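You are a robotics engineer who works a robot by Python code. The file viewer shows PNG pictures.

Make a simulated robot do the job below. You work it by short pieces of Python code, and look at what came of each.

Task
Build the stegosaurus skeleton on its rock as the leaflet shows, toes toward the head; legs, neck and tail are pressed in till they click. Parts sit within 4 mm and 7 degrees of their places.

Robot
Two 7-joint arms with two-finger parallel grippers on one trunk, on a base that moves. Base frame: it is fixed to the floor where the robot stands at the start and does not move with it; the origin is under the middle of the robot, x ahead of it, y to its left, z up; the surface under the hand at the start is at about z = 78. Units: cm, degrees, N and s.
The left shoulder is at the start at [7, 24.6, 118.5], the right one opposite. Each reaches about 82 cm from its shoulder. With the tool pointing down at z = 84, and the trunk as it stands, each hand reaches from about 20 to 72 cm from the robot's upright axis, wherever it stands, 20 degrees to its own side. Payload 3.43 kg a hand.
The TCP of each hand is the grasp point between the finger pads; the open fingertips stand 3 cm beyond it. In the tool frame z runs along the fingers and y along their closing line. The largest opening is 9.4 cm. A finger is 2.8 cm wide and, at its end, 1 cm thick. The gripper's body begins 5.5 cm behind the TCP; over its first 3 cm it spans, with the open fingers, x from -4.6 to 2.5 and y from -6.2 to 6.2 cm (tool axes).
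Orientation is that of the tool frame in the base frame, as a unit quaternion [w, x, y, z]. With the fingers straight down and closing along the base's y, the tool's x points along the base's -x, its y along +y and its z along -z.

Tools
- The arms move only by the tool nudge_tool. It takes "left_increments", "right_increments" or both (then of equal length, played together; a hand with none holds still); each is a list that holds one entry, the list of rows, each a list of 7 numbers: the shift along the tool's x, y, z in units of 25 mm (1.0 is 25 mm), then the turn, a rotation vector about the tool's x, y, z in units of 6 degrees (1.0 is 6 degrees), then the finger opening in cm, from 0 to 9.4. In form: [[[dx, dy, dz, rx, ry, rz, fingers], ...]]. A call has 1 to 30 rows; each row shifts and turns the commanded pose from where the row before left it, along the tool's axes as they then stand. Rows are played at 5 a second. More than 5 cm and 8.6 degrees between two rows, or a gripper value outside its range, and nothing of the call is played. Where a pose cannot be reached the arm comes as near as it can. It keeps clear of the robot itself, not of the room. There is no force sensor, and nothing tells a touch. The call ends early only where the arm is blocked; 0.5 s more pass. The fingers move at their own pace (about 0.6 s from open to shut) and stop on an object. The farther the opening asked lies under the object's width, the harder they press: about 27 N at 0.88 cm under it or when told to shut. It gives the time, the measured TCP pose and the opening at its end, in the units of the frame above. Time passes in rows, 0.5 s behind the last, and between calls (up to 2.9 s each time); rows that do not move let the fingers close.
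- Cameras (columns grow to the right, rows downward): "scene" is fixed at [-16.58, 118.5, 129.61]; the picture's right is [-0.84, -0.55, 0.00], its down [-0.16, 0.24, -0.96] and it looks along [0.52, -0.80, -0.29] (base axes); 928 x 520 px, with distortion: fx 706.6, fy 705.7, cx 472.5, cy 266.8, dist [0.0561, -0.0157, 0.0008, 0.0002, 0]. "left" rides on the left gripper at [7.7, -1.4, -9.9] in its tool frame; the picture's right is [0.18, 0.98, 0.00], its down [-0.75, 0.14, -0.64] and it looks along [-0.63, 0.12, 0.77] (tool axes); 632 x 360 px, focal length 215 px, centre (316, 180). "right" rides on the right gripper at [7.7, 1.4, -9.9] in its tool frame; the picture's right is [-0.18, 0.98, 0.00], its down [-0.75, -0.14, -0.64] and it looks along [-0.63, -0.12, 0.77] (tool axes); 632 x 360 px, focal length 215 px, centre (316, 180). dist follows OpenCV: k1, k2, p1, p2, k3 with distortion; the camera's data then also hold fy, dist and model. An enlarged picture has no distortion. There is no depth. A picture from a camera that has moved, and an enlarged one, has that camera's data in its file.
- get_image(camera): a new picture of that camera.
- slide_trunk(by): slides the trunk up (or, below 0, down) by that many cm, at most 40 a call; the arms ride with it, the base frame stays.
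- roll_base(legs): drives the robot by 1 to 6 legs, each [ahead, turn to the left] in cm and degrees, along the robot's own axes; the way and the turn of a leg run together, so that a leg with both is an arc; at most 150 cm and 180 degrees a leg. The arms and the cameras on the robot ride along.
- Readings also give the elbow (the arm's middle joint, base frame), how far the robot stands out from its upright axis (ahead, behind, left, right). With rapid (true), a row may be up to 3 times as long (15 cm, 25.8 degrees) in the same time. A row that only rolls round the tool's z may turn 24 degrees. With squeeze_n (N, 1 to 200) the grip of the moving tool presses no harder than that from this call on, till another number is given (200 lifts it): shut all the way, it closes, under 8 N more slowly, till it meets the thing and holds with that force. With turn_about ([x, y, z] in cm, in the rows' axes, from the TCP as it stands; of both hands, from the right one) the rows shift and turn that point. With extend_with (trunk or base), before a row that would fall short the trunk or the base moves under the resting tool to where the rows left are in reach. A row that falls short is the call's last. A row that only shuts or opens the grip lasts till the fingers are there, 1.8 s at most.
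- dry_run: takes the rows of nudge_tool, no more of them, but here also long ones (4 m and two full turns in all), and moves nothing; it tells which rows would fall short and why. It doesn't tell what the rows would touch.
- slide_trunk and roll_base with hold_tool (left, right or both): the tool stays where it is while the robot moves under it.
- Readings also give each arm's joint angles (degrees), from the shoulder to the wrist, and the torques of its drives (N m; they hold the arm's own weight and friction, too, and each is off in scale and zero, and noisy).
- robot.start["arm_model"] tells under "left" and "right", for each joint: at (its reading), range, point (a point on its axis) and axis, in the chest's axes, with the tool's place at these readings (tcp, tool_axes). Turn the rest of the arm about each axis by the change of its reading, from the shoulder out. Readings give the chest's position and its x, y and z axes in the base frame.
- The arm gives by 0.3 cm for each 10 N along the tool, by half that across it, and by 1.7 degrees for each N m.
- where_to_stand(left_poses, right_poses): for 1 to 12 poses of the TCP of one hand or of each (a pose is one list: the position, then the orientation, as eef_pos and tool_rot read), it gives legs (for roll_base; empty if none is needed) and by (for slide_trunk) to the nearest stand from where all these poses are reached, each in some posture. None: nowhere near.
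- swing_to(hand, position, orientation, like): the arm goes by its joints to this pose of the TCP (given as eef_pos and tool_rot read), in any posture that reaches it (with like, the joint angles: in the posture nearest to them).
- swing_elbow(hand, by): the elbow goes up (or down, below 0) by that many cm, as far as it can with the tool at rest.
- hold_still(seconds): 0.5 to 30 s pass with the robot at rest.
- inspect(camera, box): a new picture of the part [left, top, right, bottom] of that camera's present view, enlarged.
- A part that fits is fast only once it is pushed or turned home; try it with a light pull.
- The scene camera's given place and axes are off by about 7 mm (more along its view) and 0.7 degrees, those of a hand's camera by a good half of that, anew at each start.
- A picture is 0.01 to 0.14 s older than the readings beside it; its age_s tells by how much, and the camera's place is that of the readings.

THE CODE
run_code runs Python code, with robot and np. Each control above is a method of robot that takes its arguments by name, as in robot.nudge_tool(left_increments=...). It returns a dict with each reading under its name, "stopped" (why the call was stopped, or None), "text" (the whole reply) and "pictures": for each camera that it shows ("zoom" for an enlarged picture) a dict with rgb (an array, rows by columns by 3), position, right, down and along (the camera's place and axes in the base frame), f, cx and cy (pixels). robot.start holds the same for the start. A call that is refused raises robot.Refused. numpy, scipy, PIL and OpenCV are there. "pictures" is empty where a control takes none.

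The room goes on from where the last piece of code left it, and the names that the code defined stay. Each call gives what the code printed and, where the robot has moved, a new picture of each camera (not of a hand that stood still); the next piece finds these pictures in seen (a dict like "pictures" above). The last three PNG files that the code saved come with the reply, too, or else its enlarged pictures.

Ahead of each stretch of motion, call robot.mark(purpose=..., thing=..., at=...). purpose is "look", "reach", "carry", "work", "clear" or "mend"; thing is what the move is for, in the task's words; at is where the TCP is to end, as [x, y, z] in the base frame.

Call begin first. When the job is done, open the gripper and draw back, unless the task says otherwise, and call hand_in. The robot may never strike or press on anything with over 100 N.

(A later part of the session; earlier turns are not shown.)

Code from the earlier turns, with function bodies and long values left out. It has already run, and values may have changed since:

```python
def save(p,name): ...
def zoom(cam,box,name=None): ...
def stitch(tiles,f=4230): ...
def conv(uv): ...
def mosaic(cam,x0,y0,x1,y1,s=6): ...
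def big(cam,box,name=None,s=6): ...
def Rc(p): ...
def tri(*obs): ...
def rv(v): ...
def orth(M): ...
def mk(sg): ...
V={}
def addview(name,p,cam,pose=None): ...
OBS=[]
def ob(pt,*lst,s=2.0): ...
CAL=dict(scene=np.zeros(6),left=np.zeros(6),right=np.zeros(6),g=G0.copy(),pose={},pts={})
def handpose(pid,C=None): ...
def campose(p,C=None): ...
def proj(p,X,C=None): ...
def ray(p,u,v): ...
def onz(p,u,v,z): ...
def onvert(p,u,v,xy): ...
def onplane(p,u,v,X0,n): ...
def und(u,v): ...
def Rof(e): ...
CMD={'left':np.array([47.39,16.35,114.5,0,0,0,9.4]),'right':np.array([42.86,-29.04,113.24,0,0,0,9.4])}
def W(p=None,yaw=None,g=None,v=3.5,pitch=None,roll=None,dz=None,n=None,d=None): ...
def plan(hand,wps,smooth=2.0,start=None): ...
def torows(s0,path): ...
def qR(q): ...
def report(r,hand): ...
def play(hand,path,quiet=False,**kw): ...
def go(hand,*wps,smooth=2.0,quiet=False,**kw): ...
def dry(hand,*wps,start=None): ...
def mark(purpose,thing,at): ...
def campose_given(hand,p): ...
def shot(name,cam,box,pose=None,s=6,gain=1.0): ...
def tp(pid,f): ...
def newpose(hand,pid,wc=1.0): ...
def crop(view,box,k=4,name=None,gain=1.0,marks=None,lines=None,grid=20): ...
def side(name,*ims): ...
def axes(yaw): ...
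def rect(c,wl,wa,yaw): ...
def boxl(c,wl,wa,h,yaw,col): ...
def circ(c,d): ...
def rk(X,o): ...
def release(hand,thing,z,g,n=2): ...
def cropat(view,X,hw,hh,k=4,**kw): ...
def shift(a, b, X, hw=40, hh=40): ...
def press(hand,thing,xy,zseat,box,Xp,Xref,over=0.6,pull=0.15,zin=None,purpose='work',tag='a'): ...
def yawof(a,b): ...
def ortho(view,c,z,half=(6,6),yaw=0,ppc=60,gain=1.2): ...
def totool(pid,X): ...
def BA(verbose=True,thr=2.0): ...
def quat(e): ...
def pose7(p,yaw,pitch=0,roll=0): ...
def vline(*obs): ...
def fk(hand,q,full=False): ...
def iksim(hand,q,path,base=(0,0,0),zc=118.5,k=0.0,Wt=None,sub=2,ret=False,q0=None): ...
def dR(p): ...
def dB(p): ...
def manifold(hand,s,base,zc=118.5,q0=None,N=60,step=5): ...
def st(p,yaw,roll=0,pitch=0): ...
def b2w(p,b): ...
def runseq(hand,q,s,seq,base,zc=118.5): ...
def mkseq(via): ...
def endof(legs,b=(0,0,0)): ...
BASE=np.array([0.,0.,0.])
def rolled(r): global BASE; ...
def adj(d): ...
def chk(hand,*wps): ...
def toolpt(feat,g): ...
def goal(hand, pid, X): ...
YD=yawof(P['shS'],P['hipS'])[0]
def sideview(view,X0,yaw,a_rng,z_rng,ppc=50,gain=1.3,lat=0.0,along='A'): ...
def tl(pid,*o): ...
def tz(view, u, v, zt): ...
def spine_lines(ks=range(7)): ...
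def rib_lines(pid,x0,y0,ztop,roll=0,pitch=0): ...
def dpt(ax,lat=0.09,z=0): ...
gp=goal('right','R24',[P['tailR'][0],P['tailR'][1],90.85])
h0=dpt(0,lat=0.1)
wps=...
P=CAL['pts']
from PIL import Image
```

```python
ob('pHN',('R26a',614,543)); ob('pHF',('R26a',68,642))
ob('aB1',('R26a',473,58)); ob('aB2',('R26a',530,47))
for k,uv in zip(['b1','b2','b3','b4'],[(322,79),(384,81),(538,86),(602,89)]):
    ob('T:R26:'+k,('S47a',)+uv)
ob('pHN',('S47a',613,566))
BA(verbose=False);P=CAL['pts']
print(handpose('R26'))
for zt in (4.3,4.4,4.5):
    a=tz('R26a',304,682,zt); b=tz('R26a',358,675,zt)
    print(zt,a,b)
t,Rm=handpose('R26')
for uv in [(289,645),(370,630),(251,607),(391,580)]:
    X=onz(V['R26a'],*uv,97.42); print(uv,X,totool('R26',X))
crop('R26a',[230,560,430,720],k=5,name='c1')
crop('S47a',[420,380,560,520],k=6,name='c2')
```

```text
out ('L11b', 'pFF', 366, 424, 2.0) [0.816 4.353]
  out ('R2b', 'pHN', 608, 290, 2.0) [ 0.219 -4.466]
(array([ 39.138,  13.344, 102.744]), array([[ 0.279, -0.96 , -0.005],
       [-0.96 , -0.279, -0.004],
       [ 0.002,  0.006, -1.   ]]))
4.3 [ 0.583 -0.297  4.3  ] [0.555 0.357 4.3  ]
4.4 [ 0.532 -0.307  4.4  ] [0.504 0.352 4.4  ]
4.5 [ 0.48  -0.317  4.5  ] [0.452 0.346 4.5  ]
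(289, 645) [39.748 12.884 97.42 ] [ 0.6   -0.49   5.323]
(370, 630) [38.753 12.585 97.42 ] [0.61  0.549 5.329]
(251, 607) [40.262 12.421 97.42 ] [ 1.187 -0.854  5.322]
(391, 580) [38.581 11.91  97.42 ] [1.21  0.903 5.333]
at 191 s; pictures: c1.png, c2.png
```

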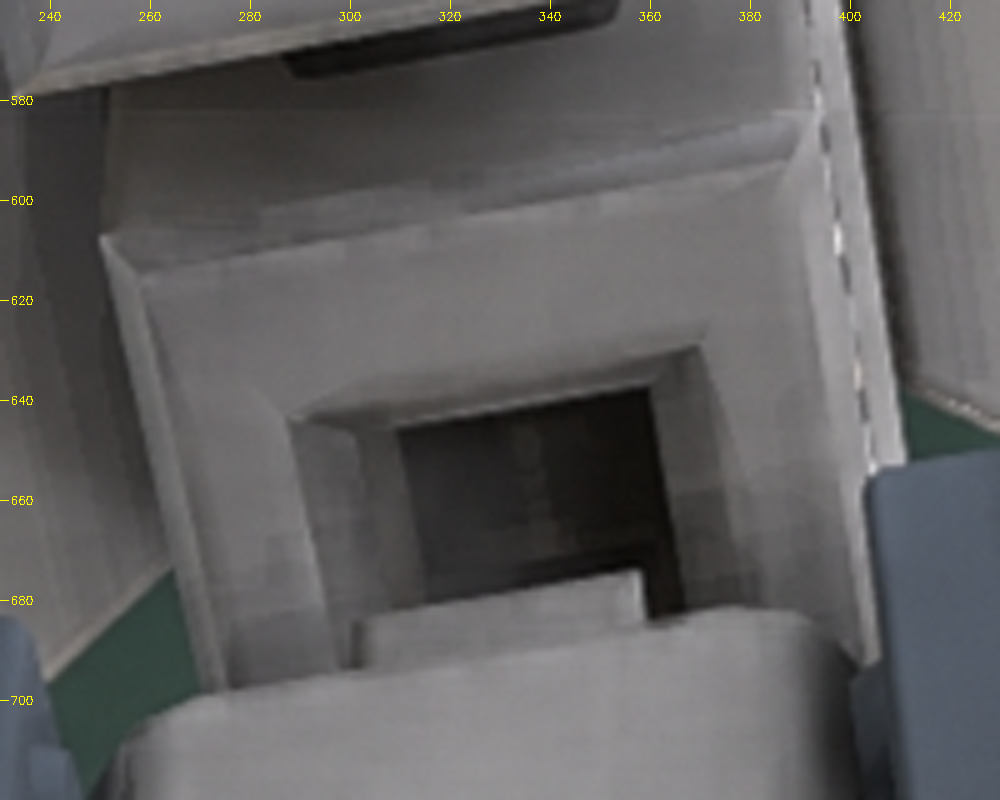

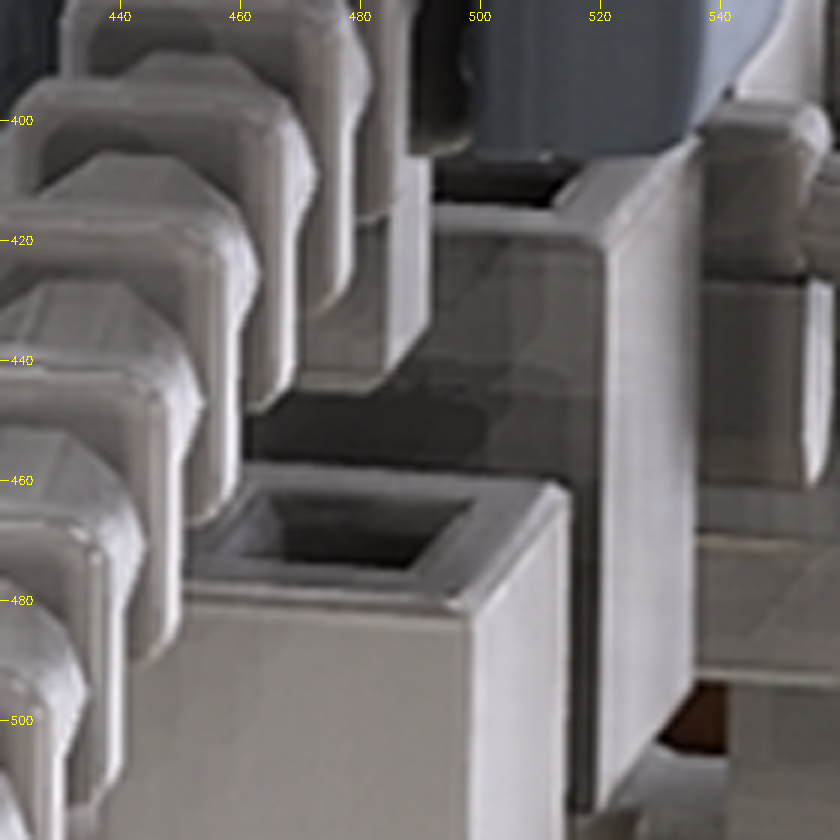

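```python
print(tl('R26',('R26a',357.5,674),('S47a',491.5,434)))
print(tl('R26',('R26a',370,629),('S47a',501,463)))
print(tl('R26',('R26a',289,644),('S47a',463,462)))
print(tl('R26',('R26a',393,582),('S47a',514.5,461)))
for uv in [(488,475),(451,474)]:
    X=onz(V['S47a'],*uv,97.42); print(uv,totool('R26',X))
X=onz(V['R26a'],360,637,97.42-1.0);print(totool('R26',X))
```

```text
(array([0.52, 0.35, 4.4 ]), [0.01, 0.01])
(array([0.65, 0.59, 5.29]), [0.03, 0.03])
(array([ 0.61, -0.49,  5.32]), [0.01, 0.01])
(array([1.17, 0.92, 5.35]), [0.0, 0.0])
(488, 475) [-0.616  0.5    5.326]
(451, 474) [-0.776 -0.554  5.319]
[0.058 0.365 6.327]
at 191 s; pictures: none, as the robot has not moved
```

```python
xy=CMD['right'][:2]+np.array([-0.022,0.077])
zs=100.6
mark('work','tail',[xy[0],xy[1],zs])
r=go('right',W([xy[0],xy[1],102.1],v=1.4),W([xy[0],xy[1],zs+0.2],v=1.4),W([xy[0],xy[1],zs-0.6],v=0.8),W(n=1),smooth=1)
print(r['right_eef_pos'], r.get('right_joint_torques'))
shot('S48a','scene',[510,200,590,270])
shot('R27a','right',[270,70,370,170])
```

```text
right t=192.5 cmd [ 39.103  13.46  100.    105.959   0.      0.      0.   ] read-cmd [-0.073  0.12   0.7  ] rot [0.   0.   0.14] grip 1.68
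   q [130.1, -9.3, 70.5, 107.9, -35.3, -67.8, 26.8] tq [6.42, 3.28, 3.05, -1.48, -0.12, 0.37, -0.07] elbow [48.92, -14.22, 136.14] chest [16.41, -5.11, 118.62] stopped None
[39.03, 13.58, 100.7] None
S48a (528, 938, 3)
R27a (610, 642, 3)
at 193 s; pictures: scene, right, S48a.png, R27a.png
```

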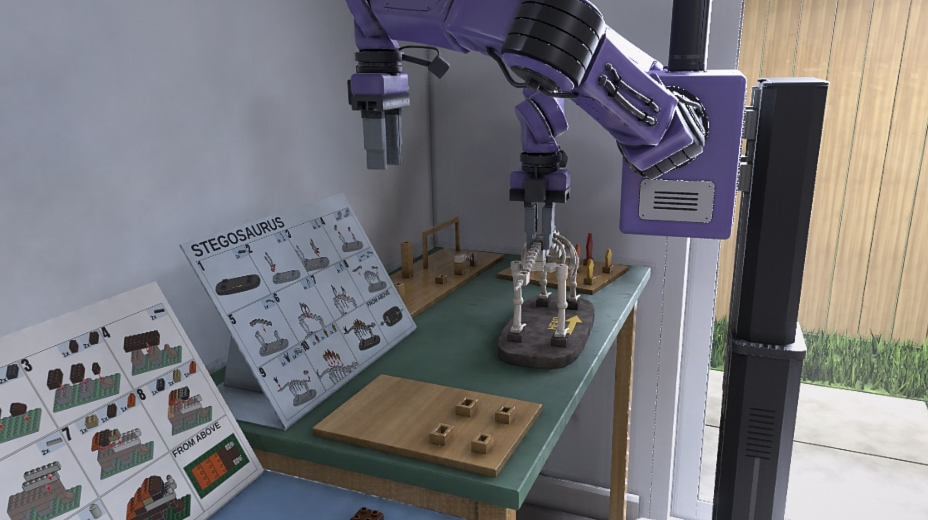

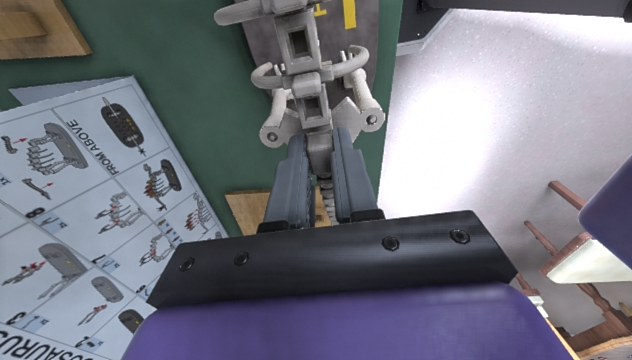

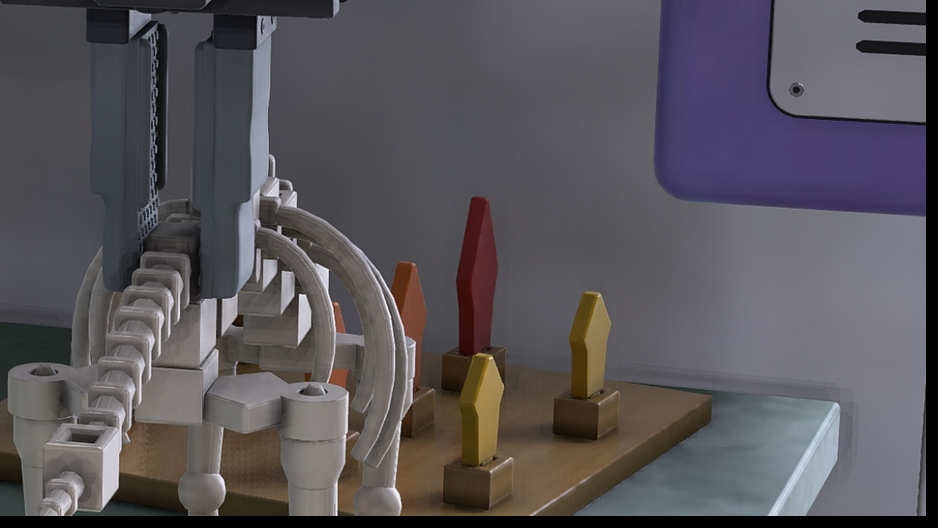

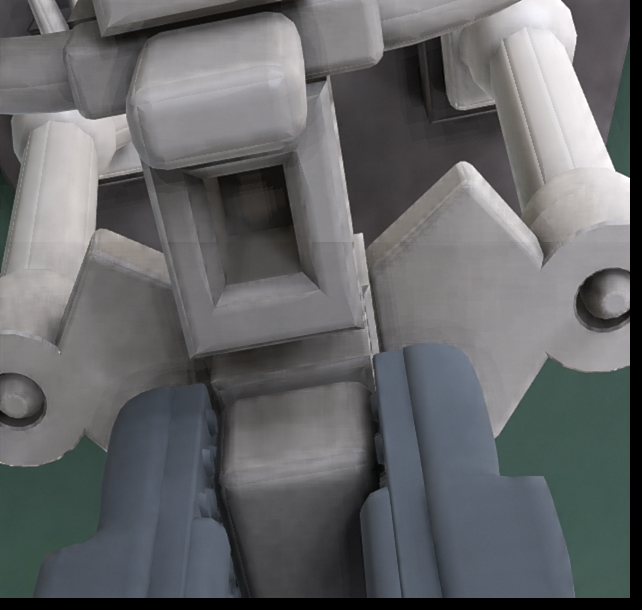

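```python
newpose('right','R27')
shot('S48b','scene',[470,160,624,290])
crop('S48a',[130,220,270,400],k=5,name='c1')
t,Rm=handpose('R26')
Xs=t+Rm@np.array([-2.5,2.0,-6.5])
print(shift('S47a','S48b',Xs,30,20))
print(shift('S47a','S48b',P['pHN'],25,25))
print(shift('S47a','S48b',np.array([35.7,25.2,98.7]),25,25))
```

```text
R27 cam-cmd [ 0.053 -0.21   0.505] read-cmd [-0.073  0.12   0.7  ] rot [0.007 0.092 0.113]
S48b (786, 938, 3)
[-5.996 10.105  0.203]
[-0.169  0.058  0.965]
[14.     8.     0.496]
at 193 s; pictures: S48b.png, c1.png
```

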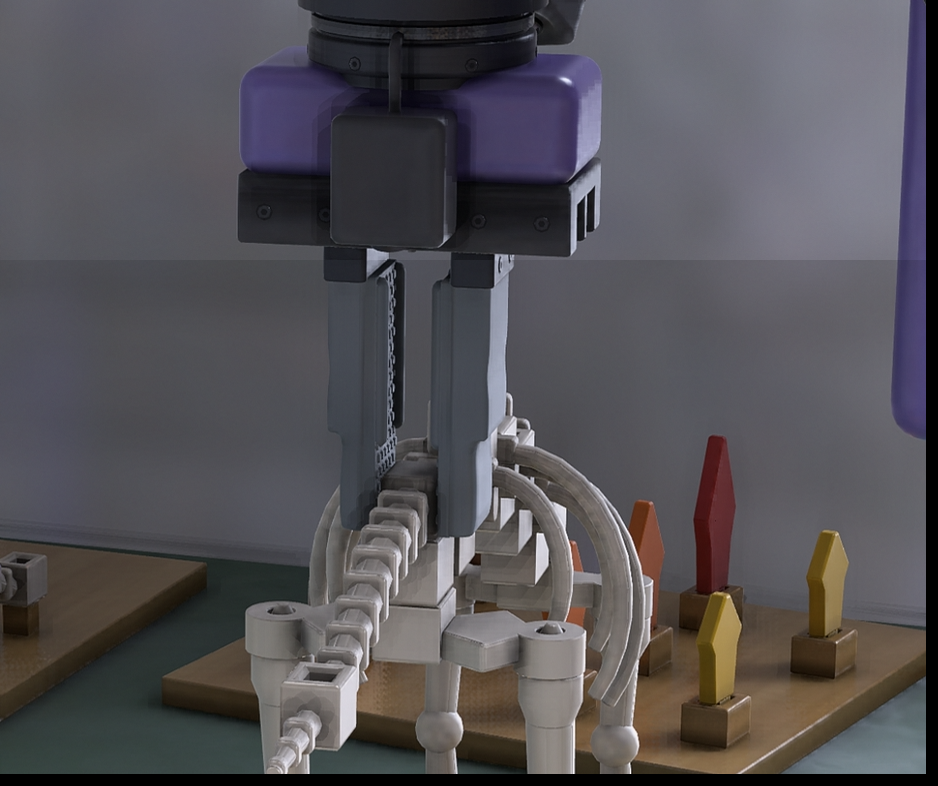

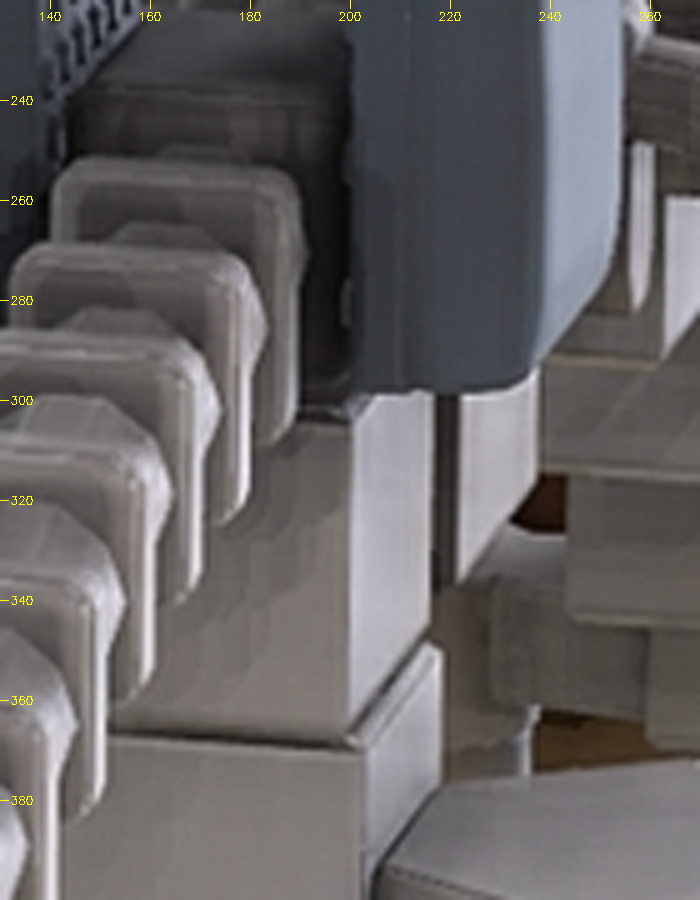

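```python
r=go('right',W([xy[0],xy[1],100.88],v=1.5),smooth=1)
shot('S49a','scene',[470,160,624,290])
XH=np.array([38.9,14.5,96.5]); XT=np.array([36.6,22.5,97.6]); XF=dpt(9.6,z=99.5)
for nm,X,h in [('H block',XH+np.array([-0.5,0,0]),(14,22)),('tail',XT,(25,25)),('pHN',P['pHN'],(25,25)),('pFN',P['pFN'],(20,20))]:
    print(nm,proj(V['S48b'],X),shift('S48b','S49a',X,*h))
crop('S49a',[370,460,510,680],k=5,name='c1')
crop('S48b',[370,460,510,680],k=5,name='c2')
```

```text
right t=193.5 cmd [ 39.103  13.46  100.88  105.959   0.      0.      0.   ] read-cmd [-0.023  0.09  -0.02 ] rot [0.138 0.183 0.14 ] grip 1.68
   q [130.5, -8.9, 70.7, 108.2, -35.0, -67.9, 26.6] tq [9.9, 7.17, 6.88, -4.3, -0.05, -0.05, -0.13] elbow [49.22, -14.29, 136.0] chest [16.38, -5.1, 118.46] stopped None
S49a (786, 938, 3)
H block [417.259 571.385] [-0.556 -7.521  0.919]
tail [336.682 610.333] [-0.262 -8.879  0.847]
pHN [551.576 624.809] [-0.941 -0.427  0.884]
pFN [624.124 573.695] [ 0.03  -5.28   0.985]
at 193 s; pictures: scene, S49a.png, c1.png, c2.png
```

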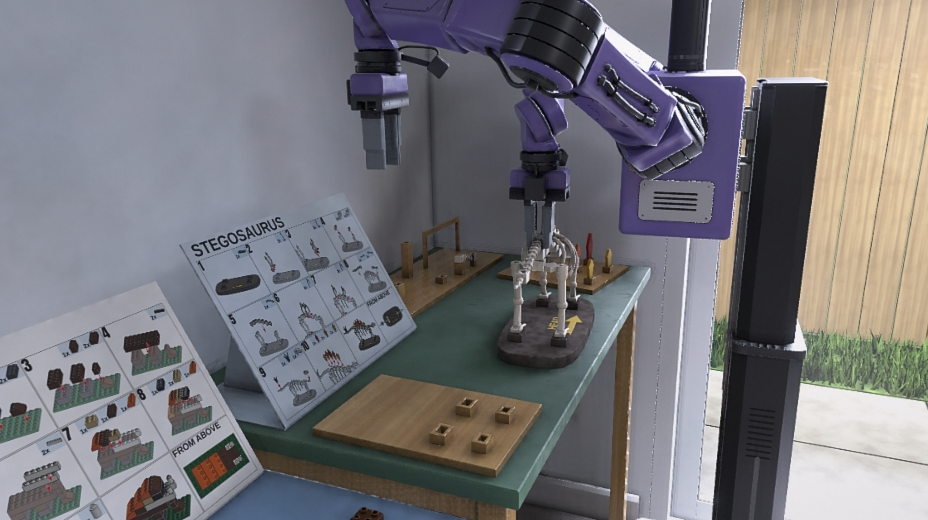

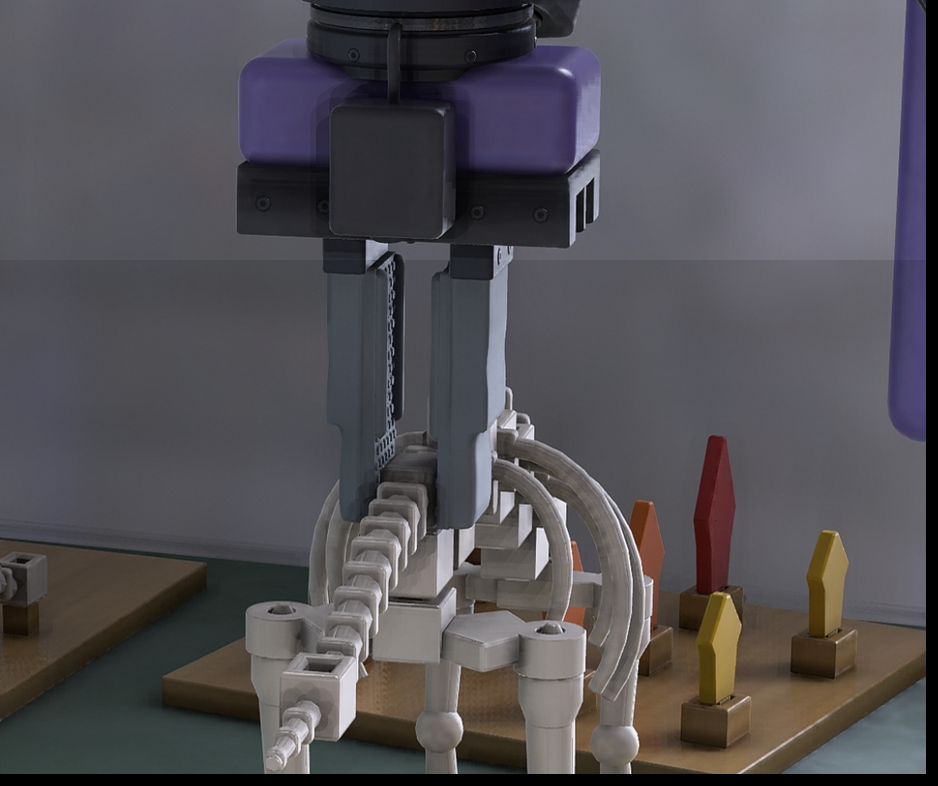

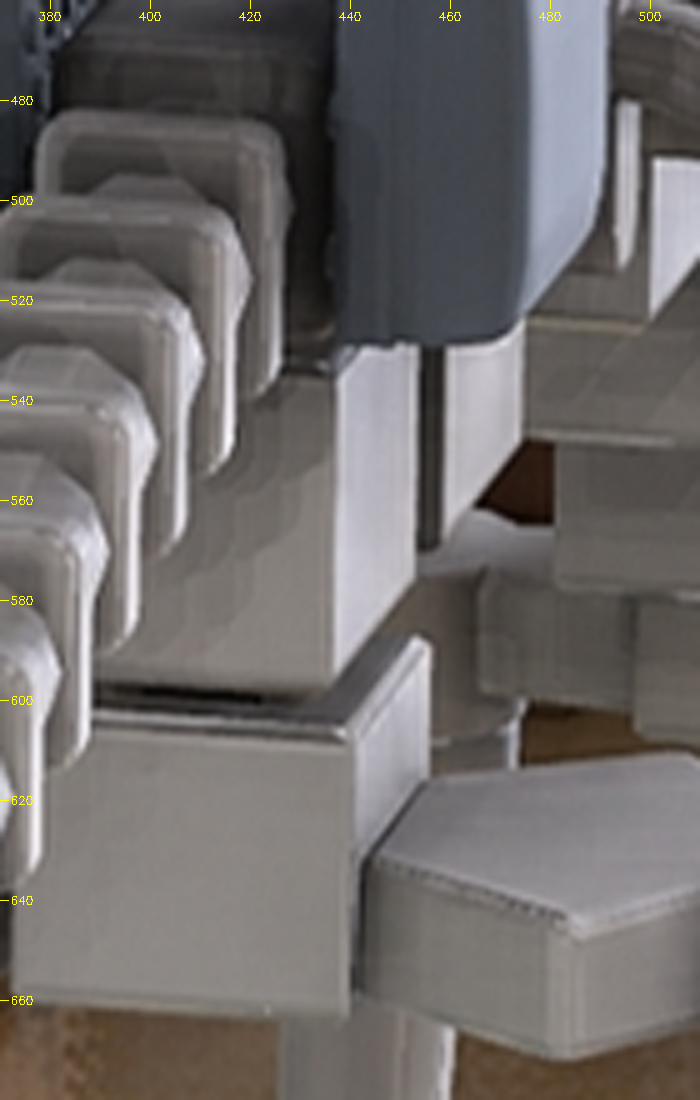

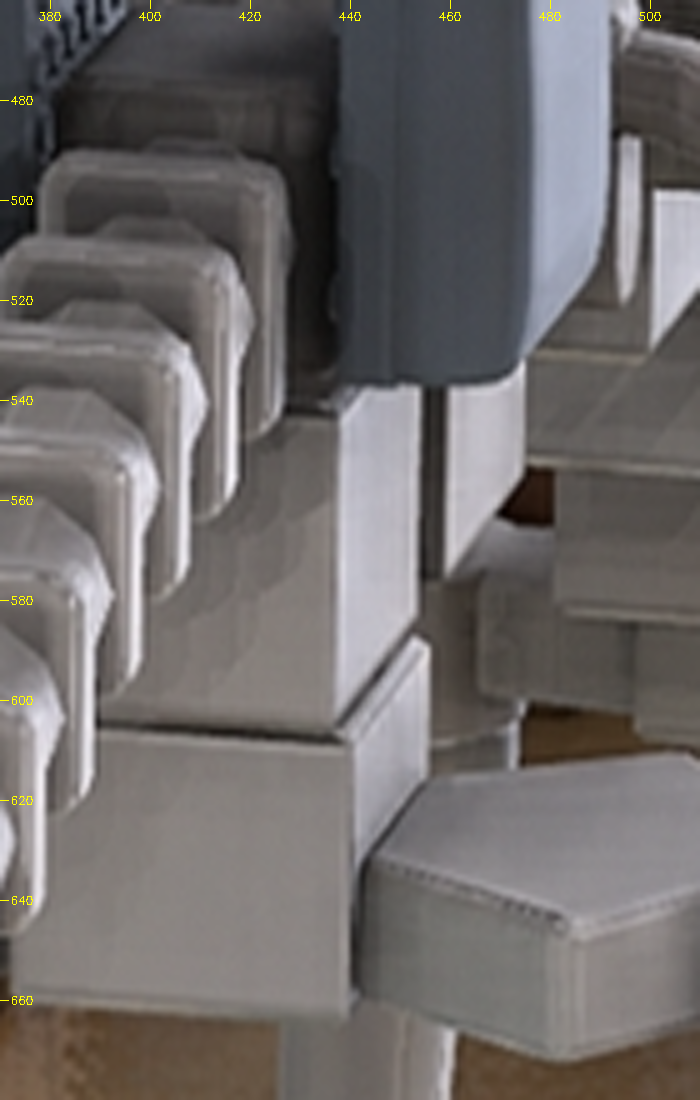

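```python
print([(k,V[k]['rgb'].shape[:2],V[k].get('pose')) for k in V if k[0]=='R'])
print([o for o in OBS if o[1]=='neckR' or o[0]=='neckR'])
print({k:np.round(v,2).tolist() for k,v in P.items() if not k.startswith('T:')})
Image.fromarray(V['R20b']['rgb']).save('a.png')
shot('S50a','scene',[370,200,520,300])
```

```text
[('R0', (930, 1618), 'R0'), ('R0f', (770, 1490), 'R0'), ('R0w', (759, 999), 'R0'), ('R1a', (1010, 1210), 'R1'), ('R1b', (1060, 710), 'R1'), ('R2a', (850, 1150), 'R2'), ('R2b', (520, 730), 'R2'), ('R3a', (1085, 1260), 'R3'), ('R4a', (1300, 642), 'R4'), ('R5a', (1300, 642), 'R5'), ('R6a', (1300, 642), 'R6'), ('R6b', (640, 642), 'R6'), ('R7a', (1085, 1110), 'R7'), ('R7b', (850, 700), 'R7'), ('R8a', (790, 910), 'R8'), ('R9a', (1030, 910), 'R9'), ('R10a', (1030, 910), 'R10'), ('R11a', (960, 1060), 'R11'), ('R12a', (790, 910), 'R12'), ('R13a', (1030, 910), 'R13'), ('R14a', (790, 910), 'R14'), ('R15a', (960, 1060), 'R15'), ('R16a', (790, 910), 'R16'), ('R17a', (1030, 910), 'R17'), ('R18a', (790, 910), 'R18'), ('R19a', (970, 910), 'R19'), ('R20a', (960, 1060), 'R20'), ('R20b', (1090, 802), 'R20'), ('R21a', (790, 910), 'R21'), ('R22a', (1030, 910), 'R22'), ('R23a', (790, 910), 'R23'), ('R24a', (820, 670), 'R24'), ('R25a', (820, 670), 'R25'), ('R26a', (1240, 790), 'R26'), ('R27a', (610, 642), None)]
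[('S_far', 'neckR', 596, 326, 4), ('L0b', 'neckR', 630, 672, 4), ('R0', 'neckR', 648, 786, 4), ('L11b', 'neckR', 268, 828, 4), ('R1a', 'neckR', 464, 197, 3), ('L16a', 'neckR', 559, 292, 3)]
{'T1A': [55.57, 37.33, 79.11], 'T1B': [52.36, 55.95, 79.1], 'T1C': [24.78, 51.22, 79.1], 'T1D': [28.08, 32.54, 79.1], 'T2a': [68.71, -20.98, 79.11], 'T2b': [43.8, -21.03, 79.1], 'T2c': [43.89, -42.9, 79.1], 'T3a': [76.06, -36.7, 79.1], 'T3b': [68.96, 13.75, 79.1], 'eye': [62.15, -26.47, 82.18], 'hipc': [43.81, 41.68, 81.13], 'hipn': [43.84, 45.68, 80.32], 'hl1': [34.79, 48.94, 93.93], 'hl2': [36.26, 40.59, 93.93], 'neckS': [77.17, -23.4, 82.27], 'red': [52.81, -38.91, 87.36], 'sFF': [47.19, -4.35, 81.62], 'sFN': [41.38, -5.95, 81.63], 'sHF': [42.85, 14.42, 81.63], 'sHN': [35.19, 12.11, 81.63], 'sh1': [50.82, 52.83, 80.31], 'sh2': [45.05, 51.15, 80.32], 'shc': [47.9, 51.97, 81.14], 'sp1': [73.78, 7.7, 87.48], 'sp2': [74.23, 4.56, 87.87], 'spH': [73.28, 10.92, 86.45], 'fl1': [28.93, 47.93, 90.15], 'fl2': [30.37, 39.53, 90.15], 'hipf': [43.81, 37.65, 80.32], 'pFF': [47.24, -4.3, 91.05], 'pFN': [41.45, -5.99, 91.03], 'pHF': [42.91, 14.42, 94.8], 'pHN': [35.21, 12.2, 94.8], 'pHN0': [35.24, 12.22, 94.93], 'neckR': [76.27, -15.94, 83.75], 'r1': [86.61, -18.66, 90.97], 'r2': [87.15, -22.62, 90.98], 'r3': [87.71, -26.57, 90.98], 'r4': [88.28, -30.51, 90.99], 'sp3': [74.68, 1.38, 87.39], 'sp4': [75.11, -1.78, 86.2], 'sp5': [75.54, -4.95, 84.59], 'spF': [75.94, -8.09, 82.73], 'tailR': [85.54, -7.69, 89.37], 'hipS': [39.03, 13.36, 95.47], 'shS': [44.32, -5.13, 91.65], 'tailS': [83.88, 4.43, 86.76], 'aB1': [36.51, 7.85, 80.19], 'aB2': [35.36, 7.53, 80.18], 'aL': [39.37, 1.88, 80.19], 'aR': [36.12, 0.95, 80.19], 'aT': [38.77, -2.12, 80.19], 'd2': [40.87, 7.25, 98.78], 'd3': [41.75, 4.1, 98.4], 'd5':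 [43.52, -2.0, 95.28], 'd4': [42.65, 1.06, 97.0], 'dF': [44.45, -5.2, 93.65], 'T3c': [93.79, -34.21, 79.1]}
S50a (607, 938, 3)
at 193 s; pictures: a.png, S50a.png
```

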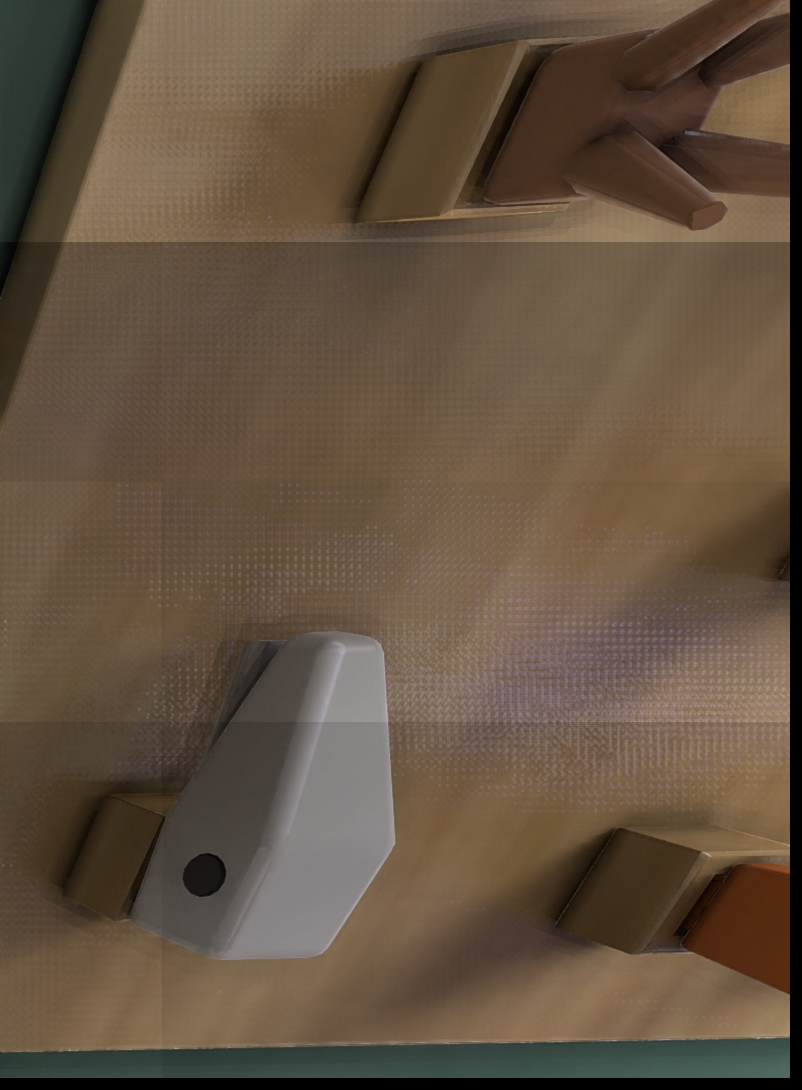

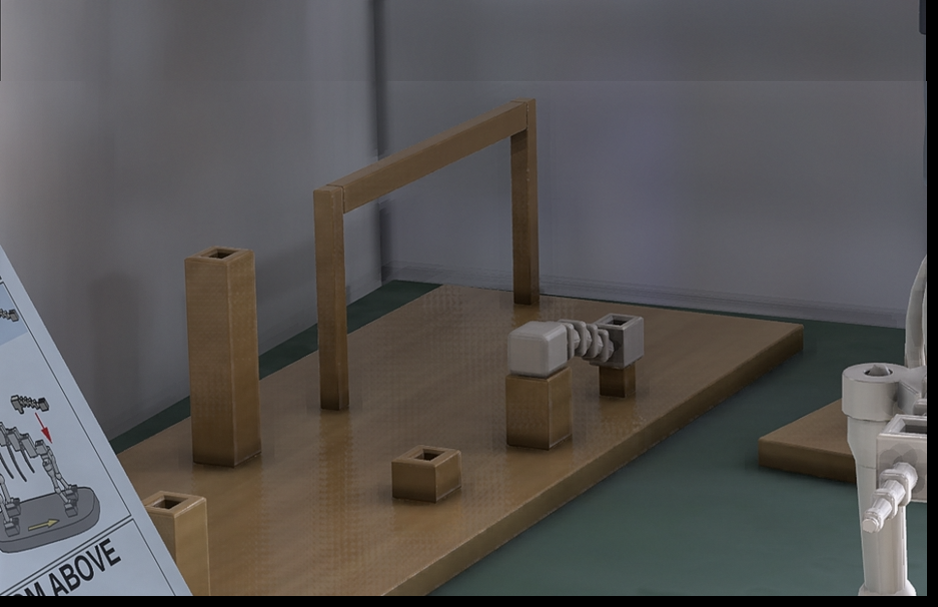

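```python
NH=[76.2,-16.15,89.0]
wp=[W([xy[0],xy[1],106.5],g=3.8,v=5),W([52,9,108],v=15),W([68,-3,102],yaw=100,v=20),W([76.2,-16.15,93],yaw=98,v=15),W(NH,v=6)]
chk('right',*wp)
```

```text
path [106.  42.  49.  88. -55. -73. -24.] minmargin [ 37.  15.  75.  36. 109.  82. 145.] elbow [ 56. -38. 123.] wall 9.5 zmin 123.0 err 0.0
at 193 s; pictures: none, as the robot has not moved
```

```python
for via in ([[55,12,108],[70,2,102]],[[58,13,108],[72,3,102]],[[52,9,108],[66,0,104]],[[48,5,108],[62,-6,104]],[[60,8,108],[74,-3,100]],[[56,10,112],[72,-2,108]]):
    wp=[W([xy[0],xy[1],106.5],g=3.8,v=5),W(via[0],v=15),W(via[1],yaw=100,v=20),W([76.2,-16.15,93],yaw=98,v=15),W(NH,v=6),W([76.2,-16.15,85.2])]
    print(via); chk('right',*wp)
```

```text
[[55, 12, 108], [70, 2, 102]]
   path [101.  40.  49.  85. -58. -68. -26.] minmargin [ 38.  15.  74.  36. 106.  80. 145.] elbow [ 57. -37. 121.] wall 9.7 zmin 121.0 err 0.0
[[58, 13, 108], [72, 3, 102]]
   path [101.  40.  49.  85. -58. -68. -26.] minmargin [ 38.  15.  74.  36. 106.  78. 145.] elbow [ 57. -38. 121.] wall 9.6 zmin 121.0 err 0.0
[[52, 9, 108], [66, 0, 104]]
   path [101.  40.  50.  85. -58. -68. -26.] minmargin [ 37.  15.  74.  36. 106.  81. 145.] elbow [ 57. -38. 121.] wall 9.6 zmin 121.0 err 0.0
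[[48, 5, 108], [62, -6, 104]]
   path [102.  40.  49.  85. -58. -68. -26.] minmargin [ 37.  15.  74.  27. 106.  83. 145.] elbow [ 57. -37. 121.] wall 9.1 zmin 121.0 err 0.0
[[60, 8, 108], [74, -3, 100]]
   path [101.  40.  50.  85. -58. -69. -26.] minmargin [ 37.  15.  74.  36. 106.  79. 145.] elbow [ 57. -38. 121.] wall 9.6 zmin 121.0 err 0.0
[[56, 10, 112], [72, -2, 108]]
   path [100.  41.  52.  85. -59. -70. -25.] minmargin [ 37.  15.  74.  36. 105.  72. 145.] elbow [ 57. -38. 121.] wall 9.3 zmin 121.0 err 0.0
at 193 s; pictures: none, as the robot has not moved
```

```python
mark('clear','tail',[xy[0],xy[1],106.5])
r=go('right',W([xy[0],xy[1],100.55],v=1.5),W(g=3.8,n=2),W([xy[0],xy[1],106.0],v=7),smooth=1)
mark('reach','neck',[76.2,-16.15,89.5])
r=go('right',W([53,11,108],v=15),W([69,0,102],yaw=100,v=20),W([76.2,-16.15,93.5],yaw=98,v=15),W([76.2,-16.15,89.5],v=6))
print(dR(r['right_elbow']) if 'right_elbow' in r else r.keys())
newpose('right','R28')
shot('R28a','right',[250,20,400,190],pose='R28')
shot('S51a','scene',[400,170,554,290])
shot('S51b','scene',[480,200,634,370])
```

```text
right t=195.0 cmd [ 39.103  13.46  106.    105.959   0.      0.      3.8  ] read-cmd [0.147 0.03  0.11 ] rot [0.138 0.183 0.14 ] grip 3.77
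   q [134.2, -5.3, 75.3, 106.9, -27.4, -75.4, 26.3] tq [9.4, 6.81, 6.49, -4.75, 0.12, -0.15, -0.02] elbow [48.63, -16.57, 137.97] chest [16.38, -5.05, 118.47] stopped None
Traceback (most recent call last):
  File "code98", line 4, in <module>
    r=go('right',W([53,11,108],v=15),W([69,0,102],yaw=100,v=20),W([76.2,-16.15,93.5],yaw=98,v=15),W([76.2,-16.15,89.5],v=6))
  File "code11", line 49, in go
    def go(hand,*wps,smooth=2.0,quiet=False,**kw): return play(hand,plan(hand,wps,smooth),quiet=quiet,**kw)
                                                          ~~~~^^^^^^^^^^^^^^^^^^^^^^^^^^^^^^^^^^^^^^^^^^^^^
  File "code11", line 43, in play
    r=robot.nudge_tool(**{hand+'_increments':[rows]},**kw)
Refused: row 2 steps farther than a row can; nothing moved
at 195 s; pictures: scene, right
```

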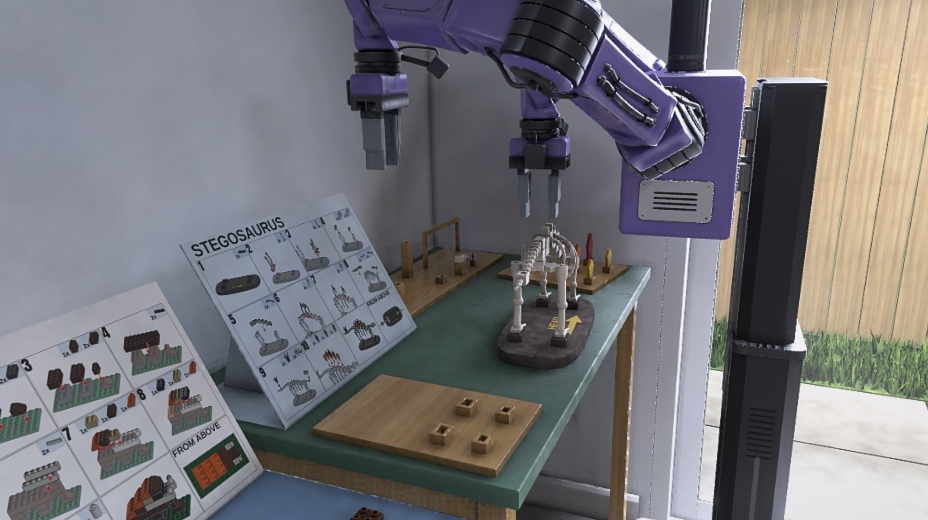

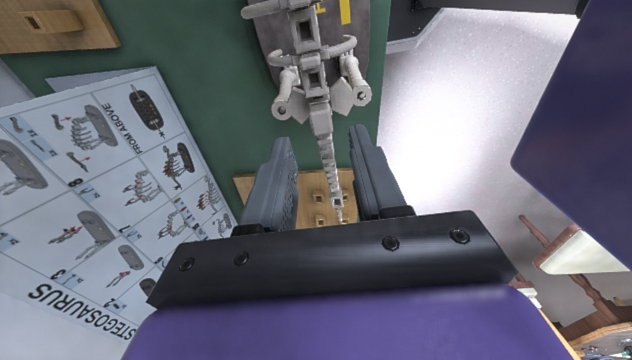

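```python
newpose('right','R28')
shot('R28a','right',[260,0,380,230],pose='R28')
shot('S51a','scene',[480,130,634,300])
```

```text
R28 cam-cmd [ 0.05  -0.099  0.136] read-cmd [0.147 0.03  0.11 ] rot [0.112 0.236 0.131]
R28a (1390, 730, 3)
S51a (1025, 938, 3)
at 195 s; pictures: R28a.png, S51a.png
```

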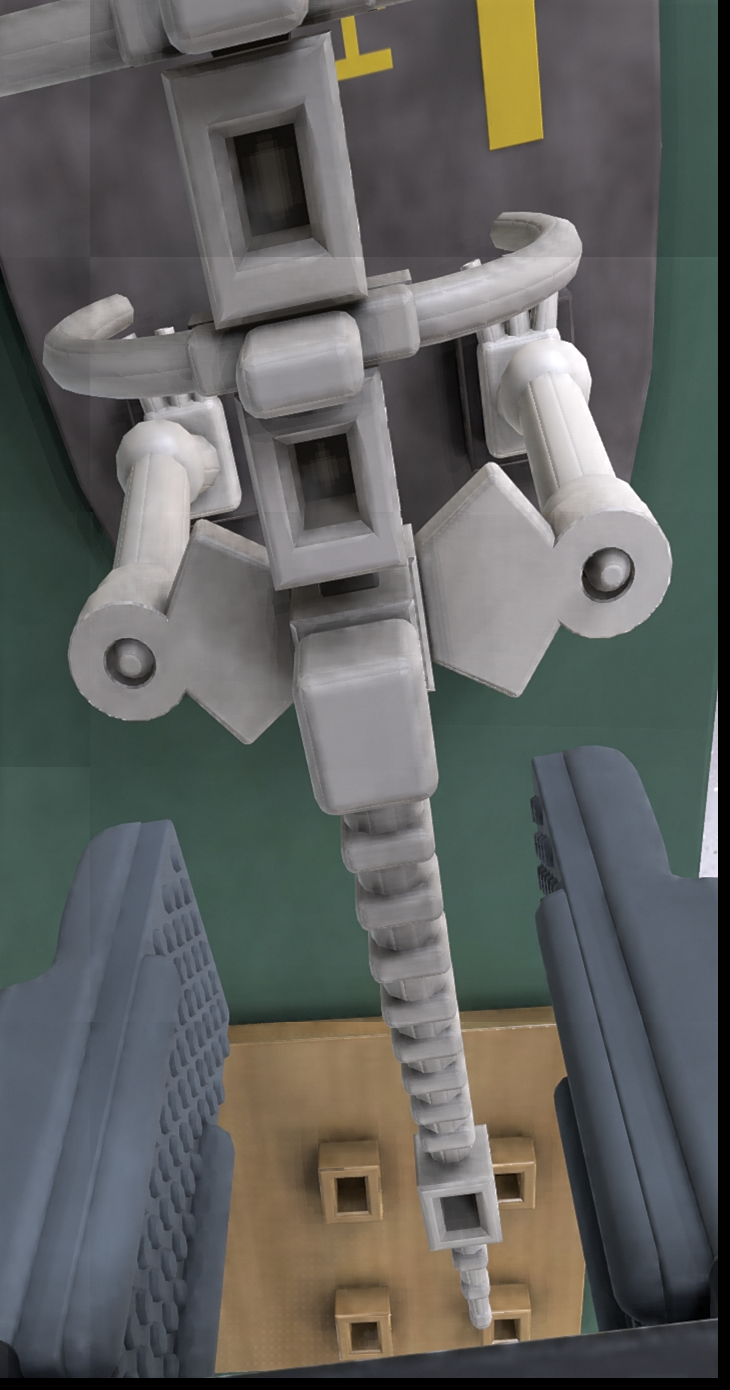

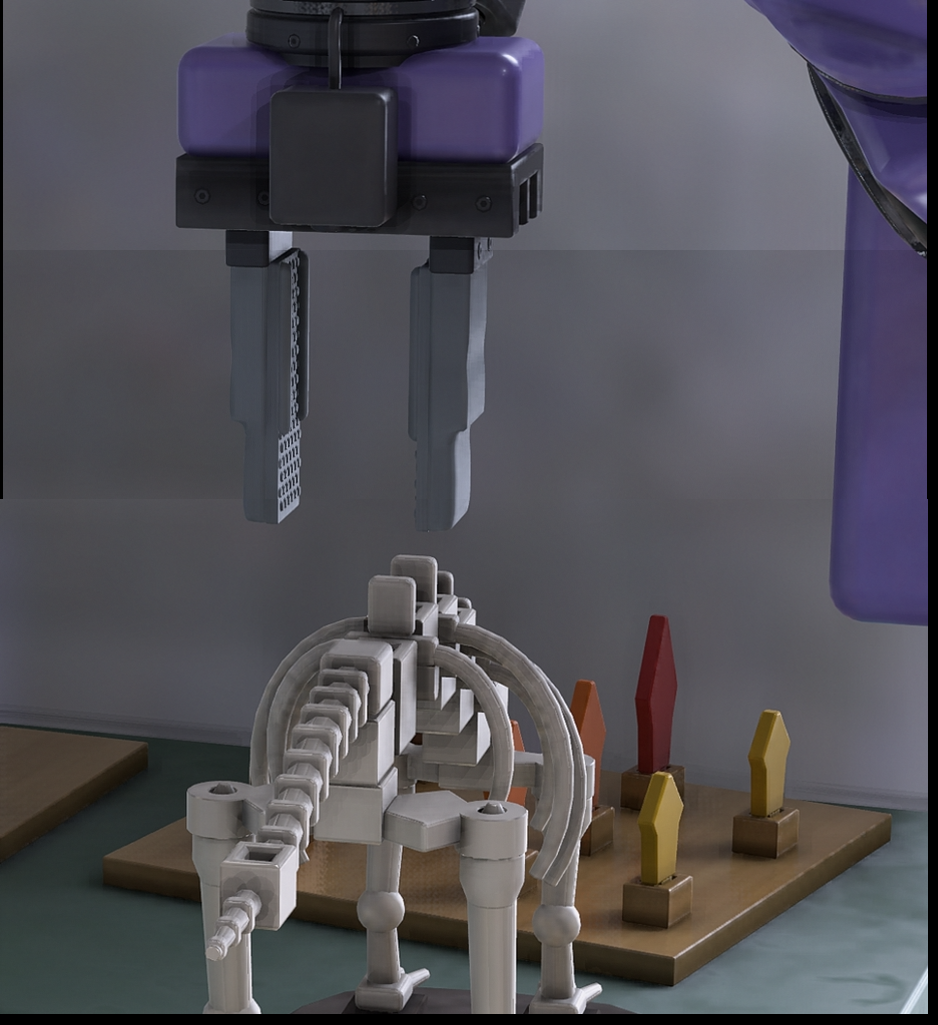

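```python
ob('pHN',('R28a',609,573),('S51a',494,807)); ob('pHF',('R28a',130,660),('S51a',220,786))
ob('aB1',('R28a',490,149)); ob('aB2',('R28a',543,138))
for k,uv in zip(['b1','b2','b3','b4'],[(202,195),(264,198),(419,201),(484,204)]): ob('T:R28:'+k,('S51a',)+uv)
ob('tS',('R28a',463,1215),('S51a',260,852))
ob('d2',('R28a',267,180))
BA(verbose=False);P=CAL['pts']; print(P['tS'],rk(P['tS'],dpt(0)),P['d2'],handpose('R28')[0])
for uv in [(424,1189),(497,1181),(502,1241),(430,1251)]: print(rk(onz(V['R28a'],*uv,P['tS'][2]),dpt(0)))
mark('reach','neck',[76.2,-16.15,89.5])
wp=[W([53,11,107],v=4.0),W([69,0,102],yaw=100,v=4.4),W([76.2,-16.15,93.5],yaw=98,v=4.0),W([76.2,-16.15,89.5],v=2.0)]
chk('right',*wp)
```

```text
out ('L11b', 'pFN', 208, 94, 2.0) [0.295 4.062]
  out ('L11b', 'pFF', 366, 424, 2.0) [0.79  4.386]
  out ('R2b', 'pHN', 608, 290, 2.0) [-0.023 -4.459]
  out ('R9a', 'd3', 406, 524, 2.0) [ 1.632 -4.037]
[35.682 25.109 96.67 ] [ -0.082 -12.231  96.67 ] [40.881  7.204 98.793] [ 39.167  13.465 106.136]
[  0.629 -11.309  96.67 ]
[ -0.895 -11.358  96.67 ]
[ -0.814 -13.191  96.67 ]
[  0.765 -13.217  96.67 ]
   path [107.  42.  50.  89. -55. -74. -24.] minmargin [ 36.  18.  72.  38. 109.  80. 146.] elbow [ 56. -39. 123.] wall 9.1 zmin 123.0 err 0.0
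at 195 s; pictures: none, as the robot has not moved
```

```python
r=go('right',*wp)
print([k for k in r if 'elbow' in k]); 
newpose('right','R29')
shot('R29a','right',[250,0,400,170],pose='R29')
shot('S52a','scene',[400,160,554,290])
```

```text
right t=199.0 cmd [ 76.2  -16.15  89.5   98.     0.     0.     3.8 ] read-cmd [-0.04  0.04 -0.14] rot [0.237 0.098 0.275] grip 3.77
   q [106.8, 42.3, 49.9, 88.6, -54.7, -73.4, -24.6] tq [14.53, -1.47, 7.88, -1.8, -0.08, 0.03, -0.02] elbow [56.0, -38.66, 123.24] chest [16.53, -5.04, 118.3] stopped None
['left_elbow', 'right_elbow']
R29 cam-cmd [-0.     0.022 -0.066] read-cmd [-0.04  0.04 -0.14] rot [0.207 0.057 0.254]
R29a (1030, 910, 3)
S52a (786, 938, 3)
at 199 s; pictures: scene, right, R29a.png, S52a.png
```

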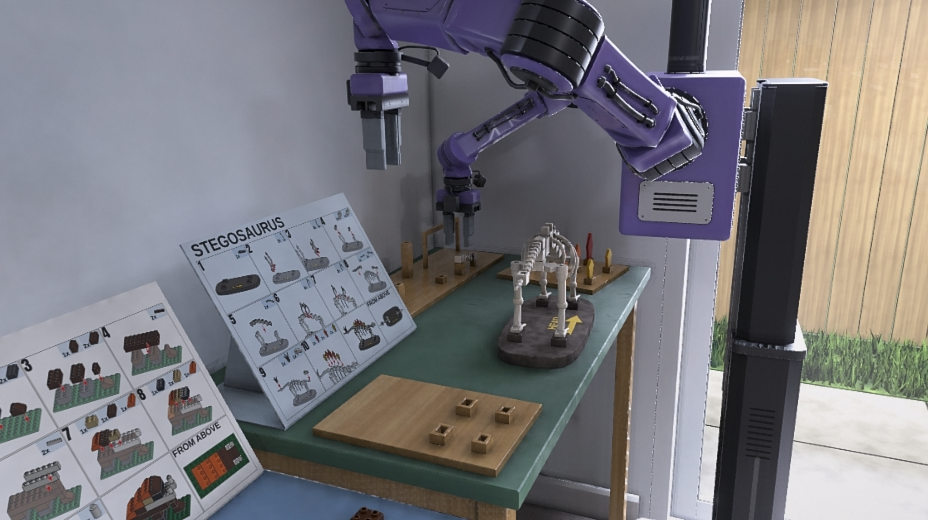

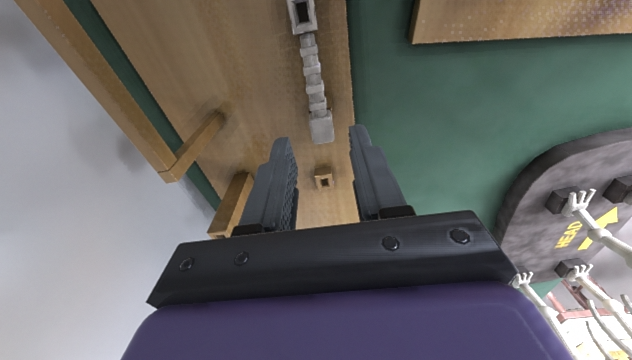

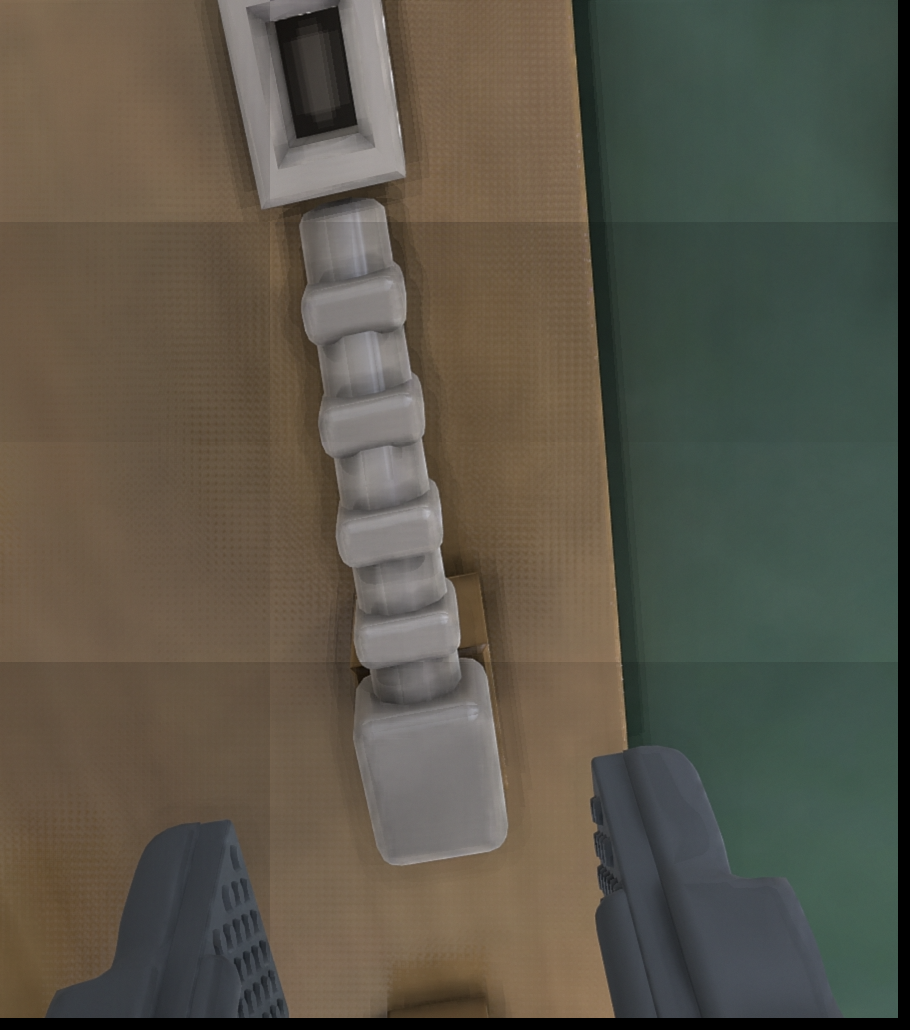

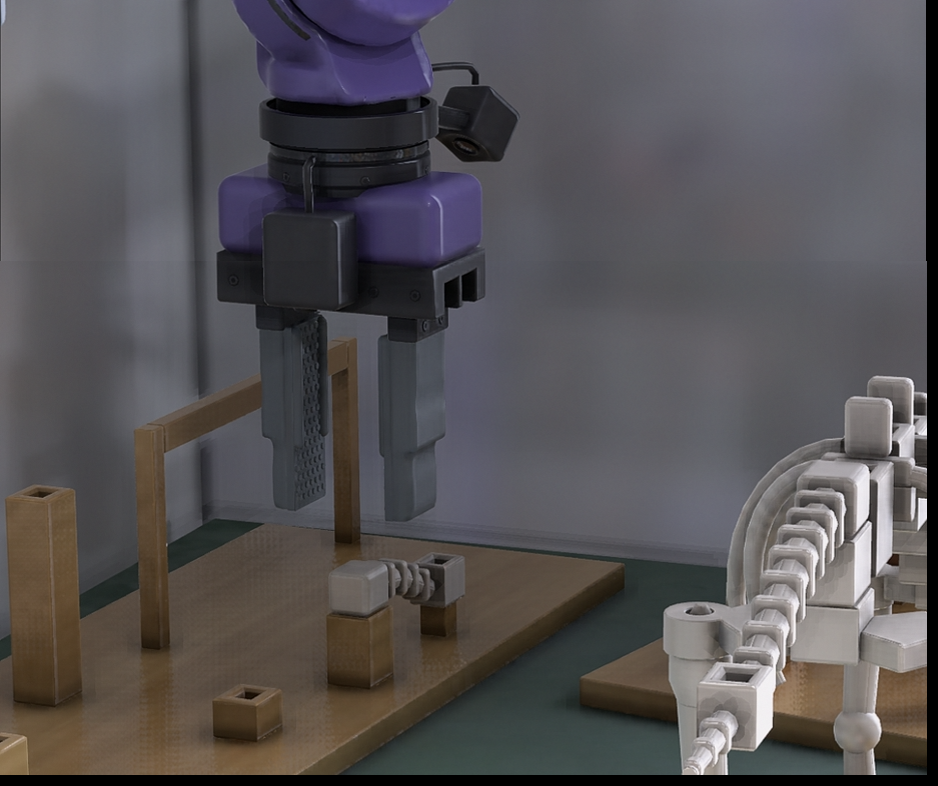

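```python
OBS[:]=[o for o in OBS if o[1] not in('neckR',)]
for k,uv in zip(['b1','b3','b4'],[(235,281),(374,292),(415,295)]): ob('T:R29:'+k,('S52a',)+uv)
ob('neckR',('R29a',436,790),('S52a',358,567))
ob('neckS2',('R29a',313,82),('S52a',441,558))
BA(verbose=False);P=CAL['pts']; print(P['neckR'],P['neckS2'],handpose('R29')[0])
print(totool('R29',P['neckR']),totool('R29',P['neckS2']))
z=P['neckR'][2]
for uv in [(358,728),(491,706),(509,846),(386,868)]: print(totool('R29',onz(V['R29a'],*uv,z-0.08)))
z=P['neckS2'][2]
for uv in [(261,209),(405,177),(248,8),(277,168),(376,147),(219,0),(381,0)]: print(totool('R29',onz(V['R29a'],*uv,z)))
crop('S52a',[310,535,480,700],k=5,name='c1')
```

```text
out ('L11b', 'pFN', 208, 94, 2.0) [0.259 3.992]
  out ('L11b', 'pFF', 366, 424, 2.0) [0.744 4.345]
  out ('R2b', 'pHN', 608, 290, 2.0) [-0.002 -4.481]
  out ('R9a', 'd3', 406, 524, 2.0) [ 1.635 -4.055]
[ 76.058 -16.131  83.87 ] [ 77.117 -23.418  82.381] [ 76.201 -16.114  89.404]
[0.017 0.14  5.534] [7.385 0.137 6.997]
[ 1.011 -0.684  5.61 ]
[0.99  1.009 5.611]
[-1.02   0.973  5.618]
[-1.048 -0.722  5.617]
[ 6.426 -0.667  7.   ]
[6.419 0.917 7.001]
[ 8.075 -0.374  6.994]
[ 6.748 -0.408  6.999]
[6.732 0.663 6.999]
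[ 8.188 -0.643  6.993]
[7.89  0.944 6.995]
at 199 s; pictures: c1.png
```

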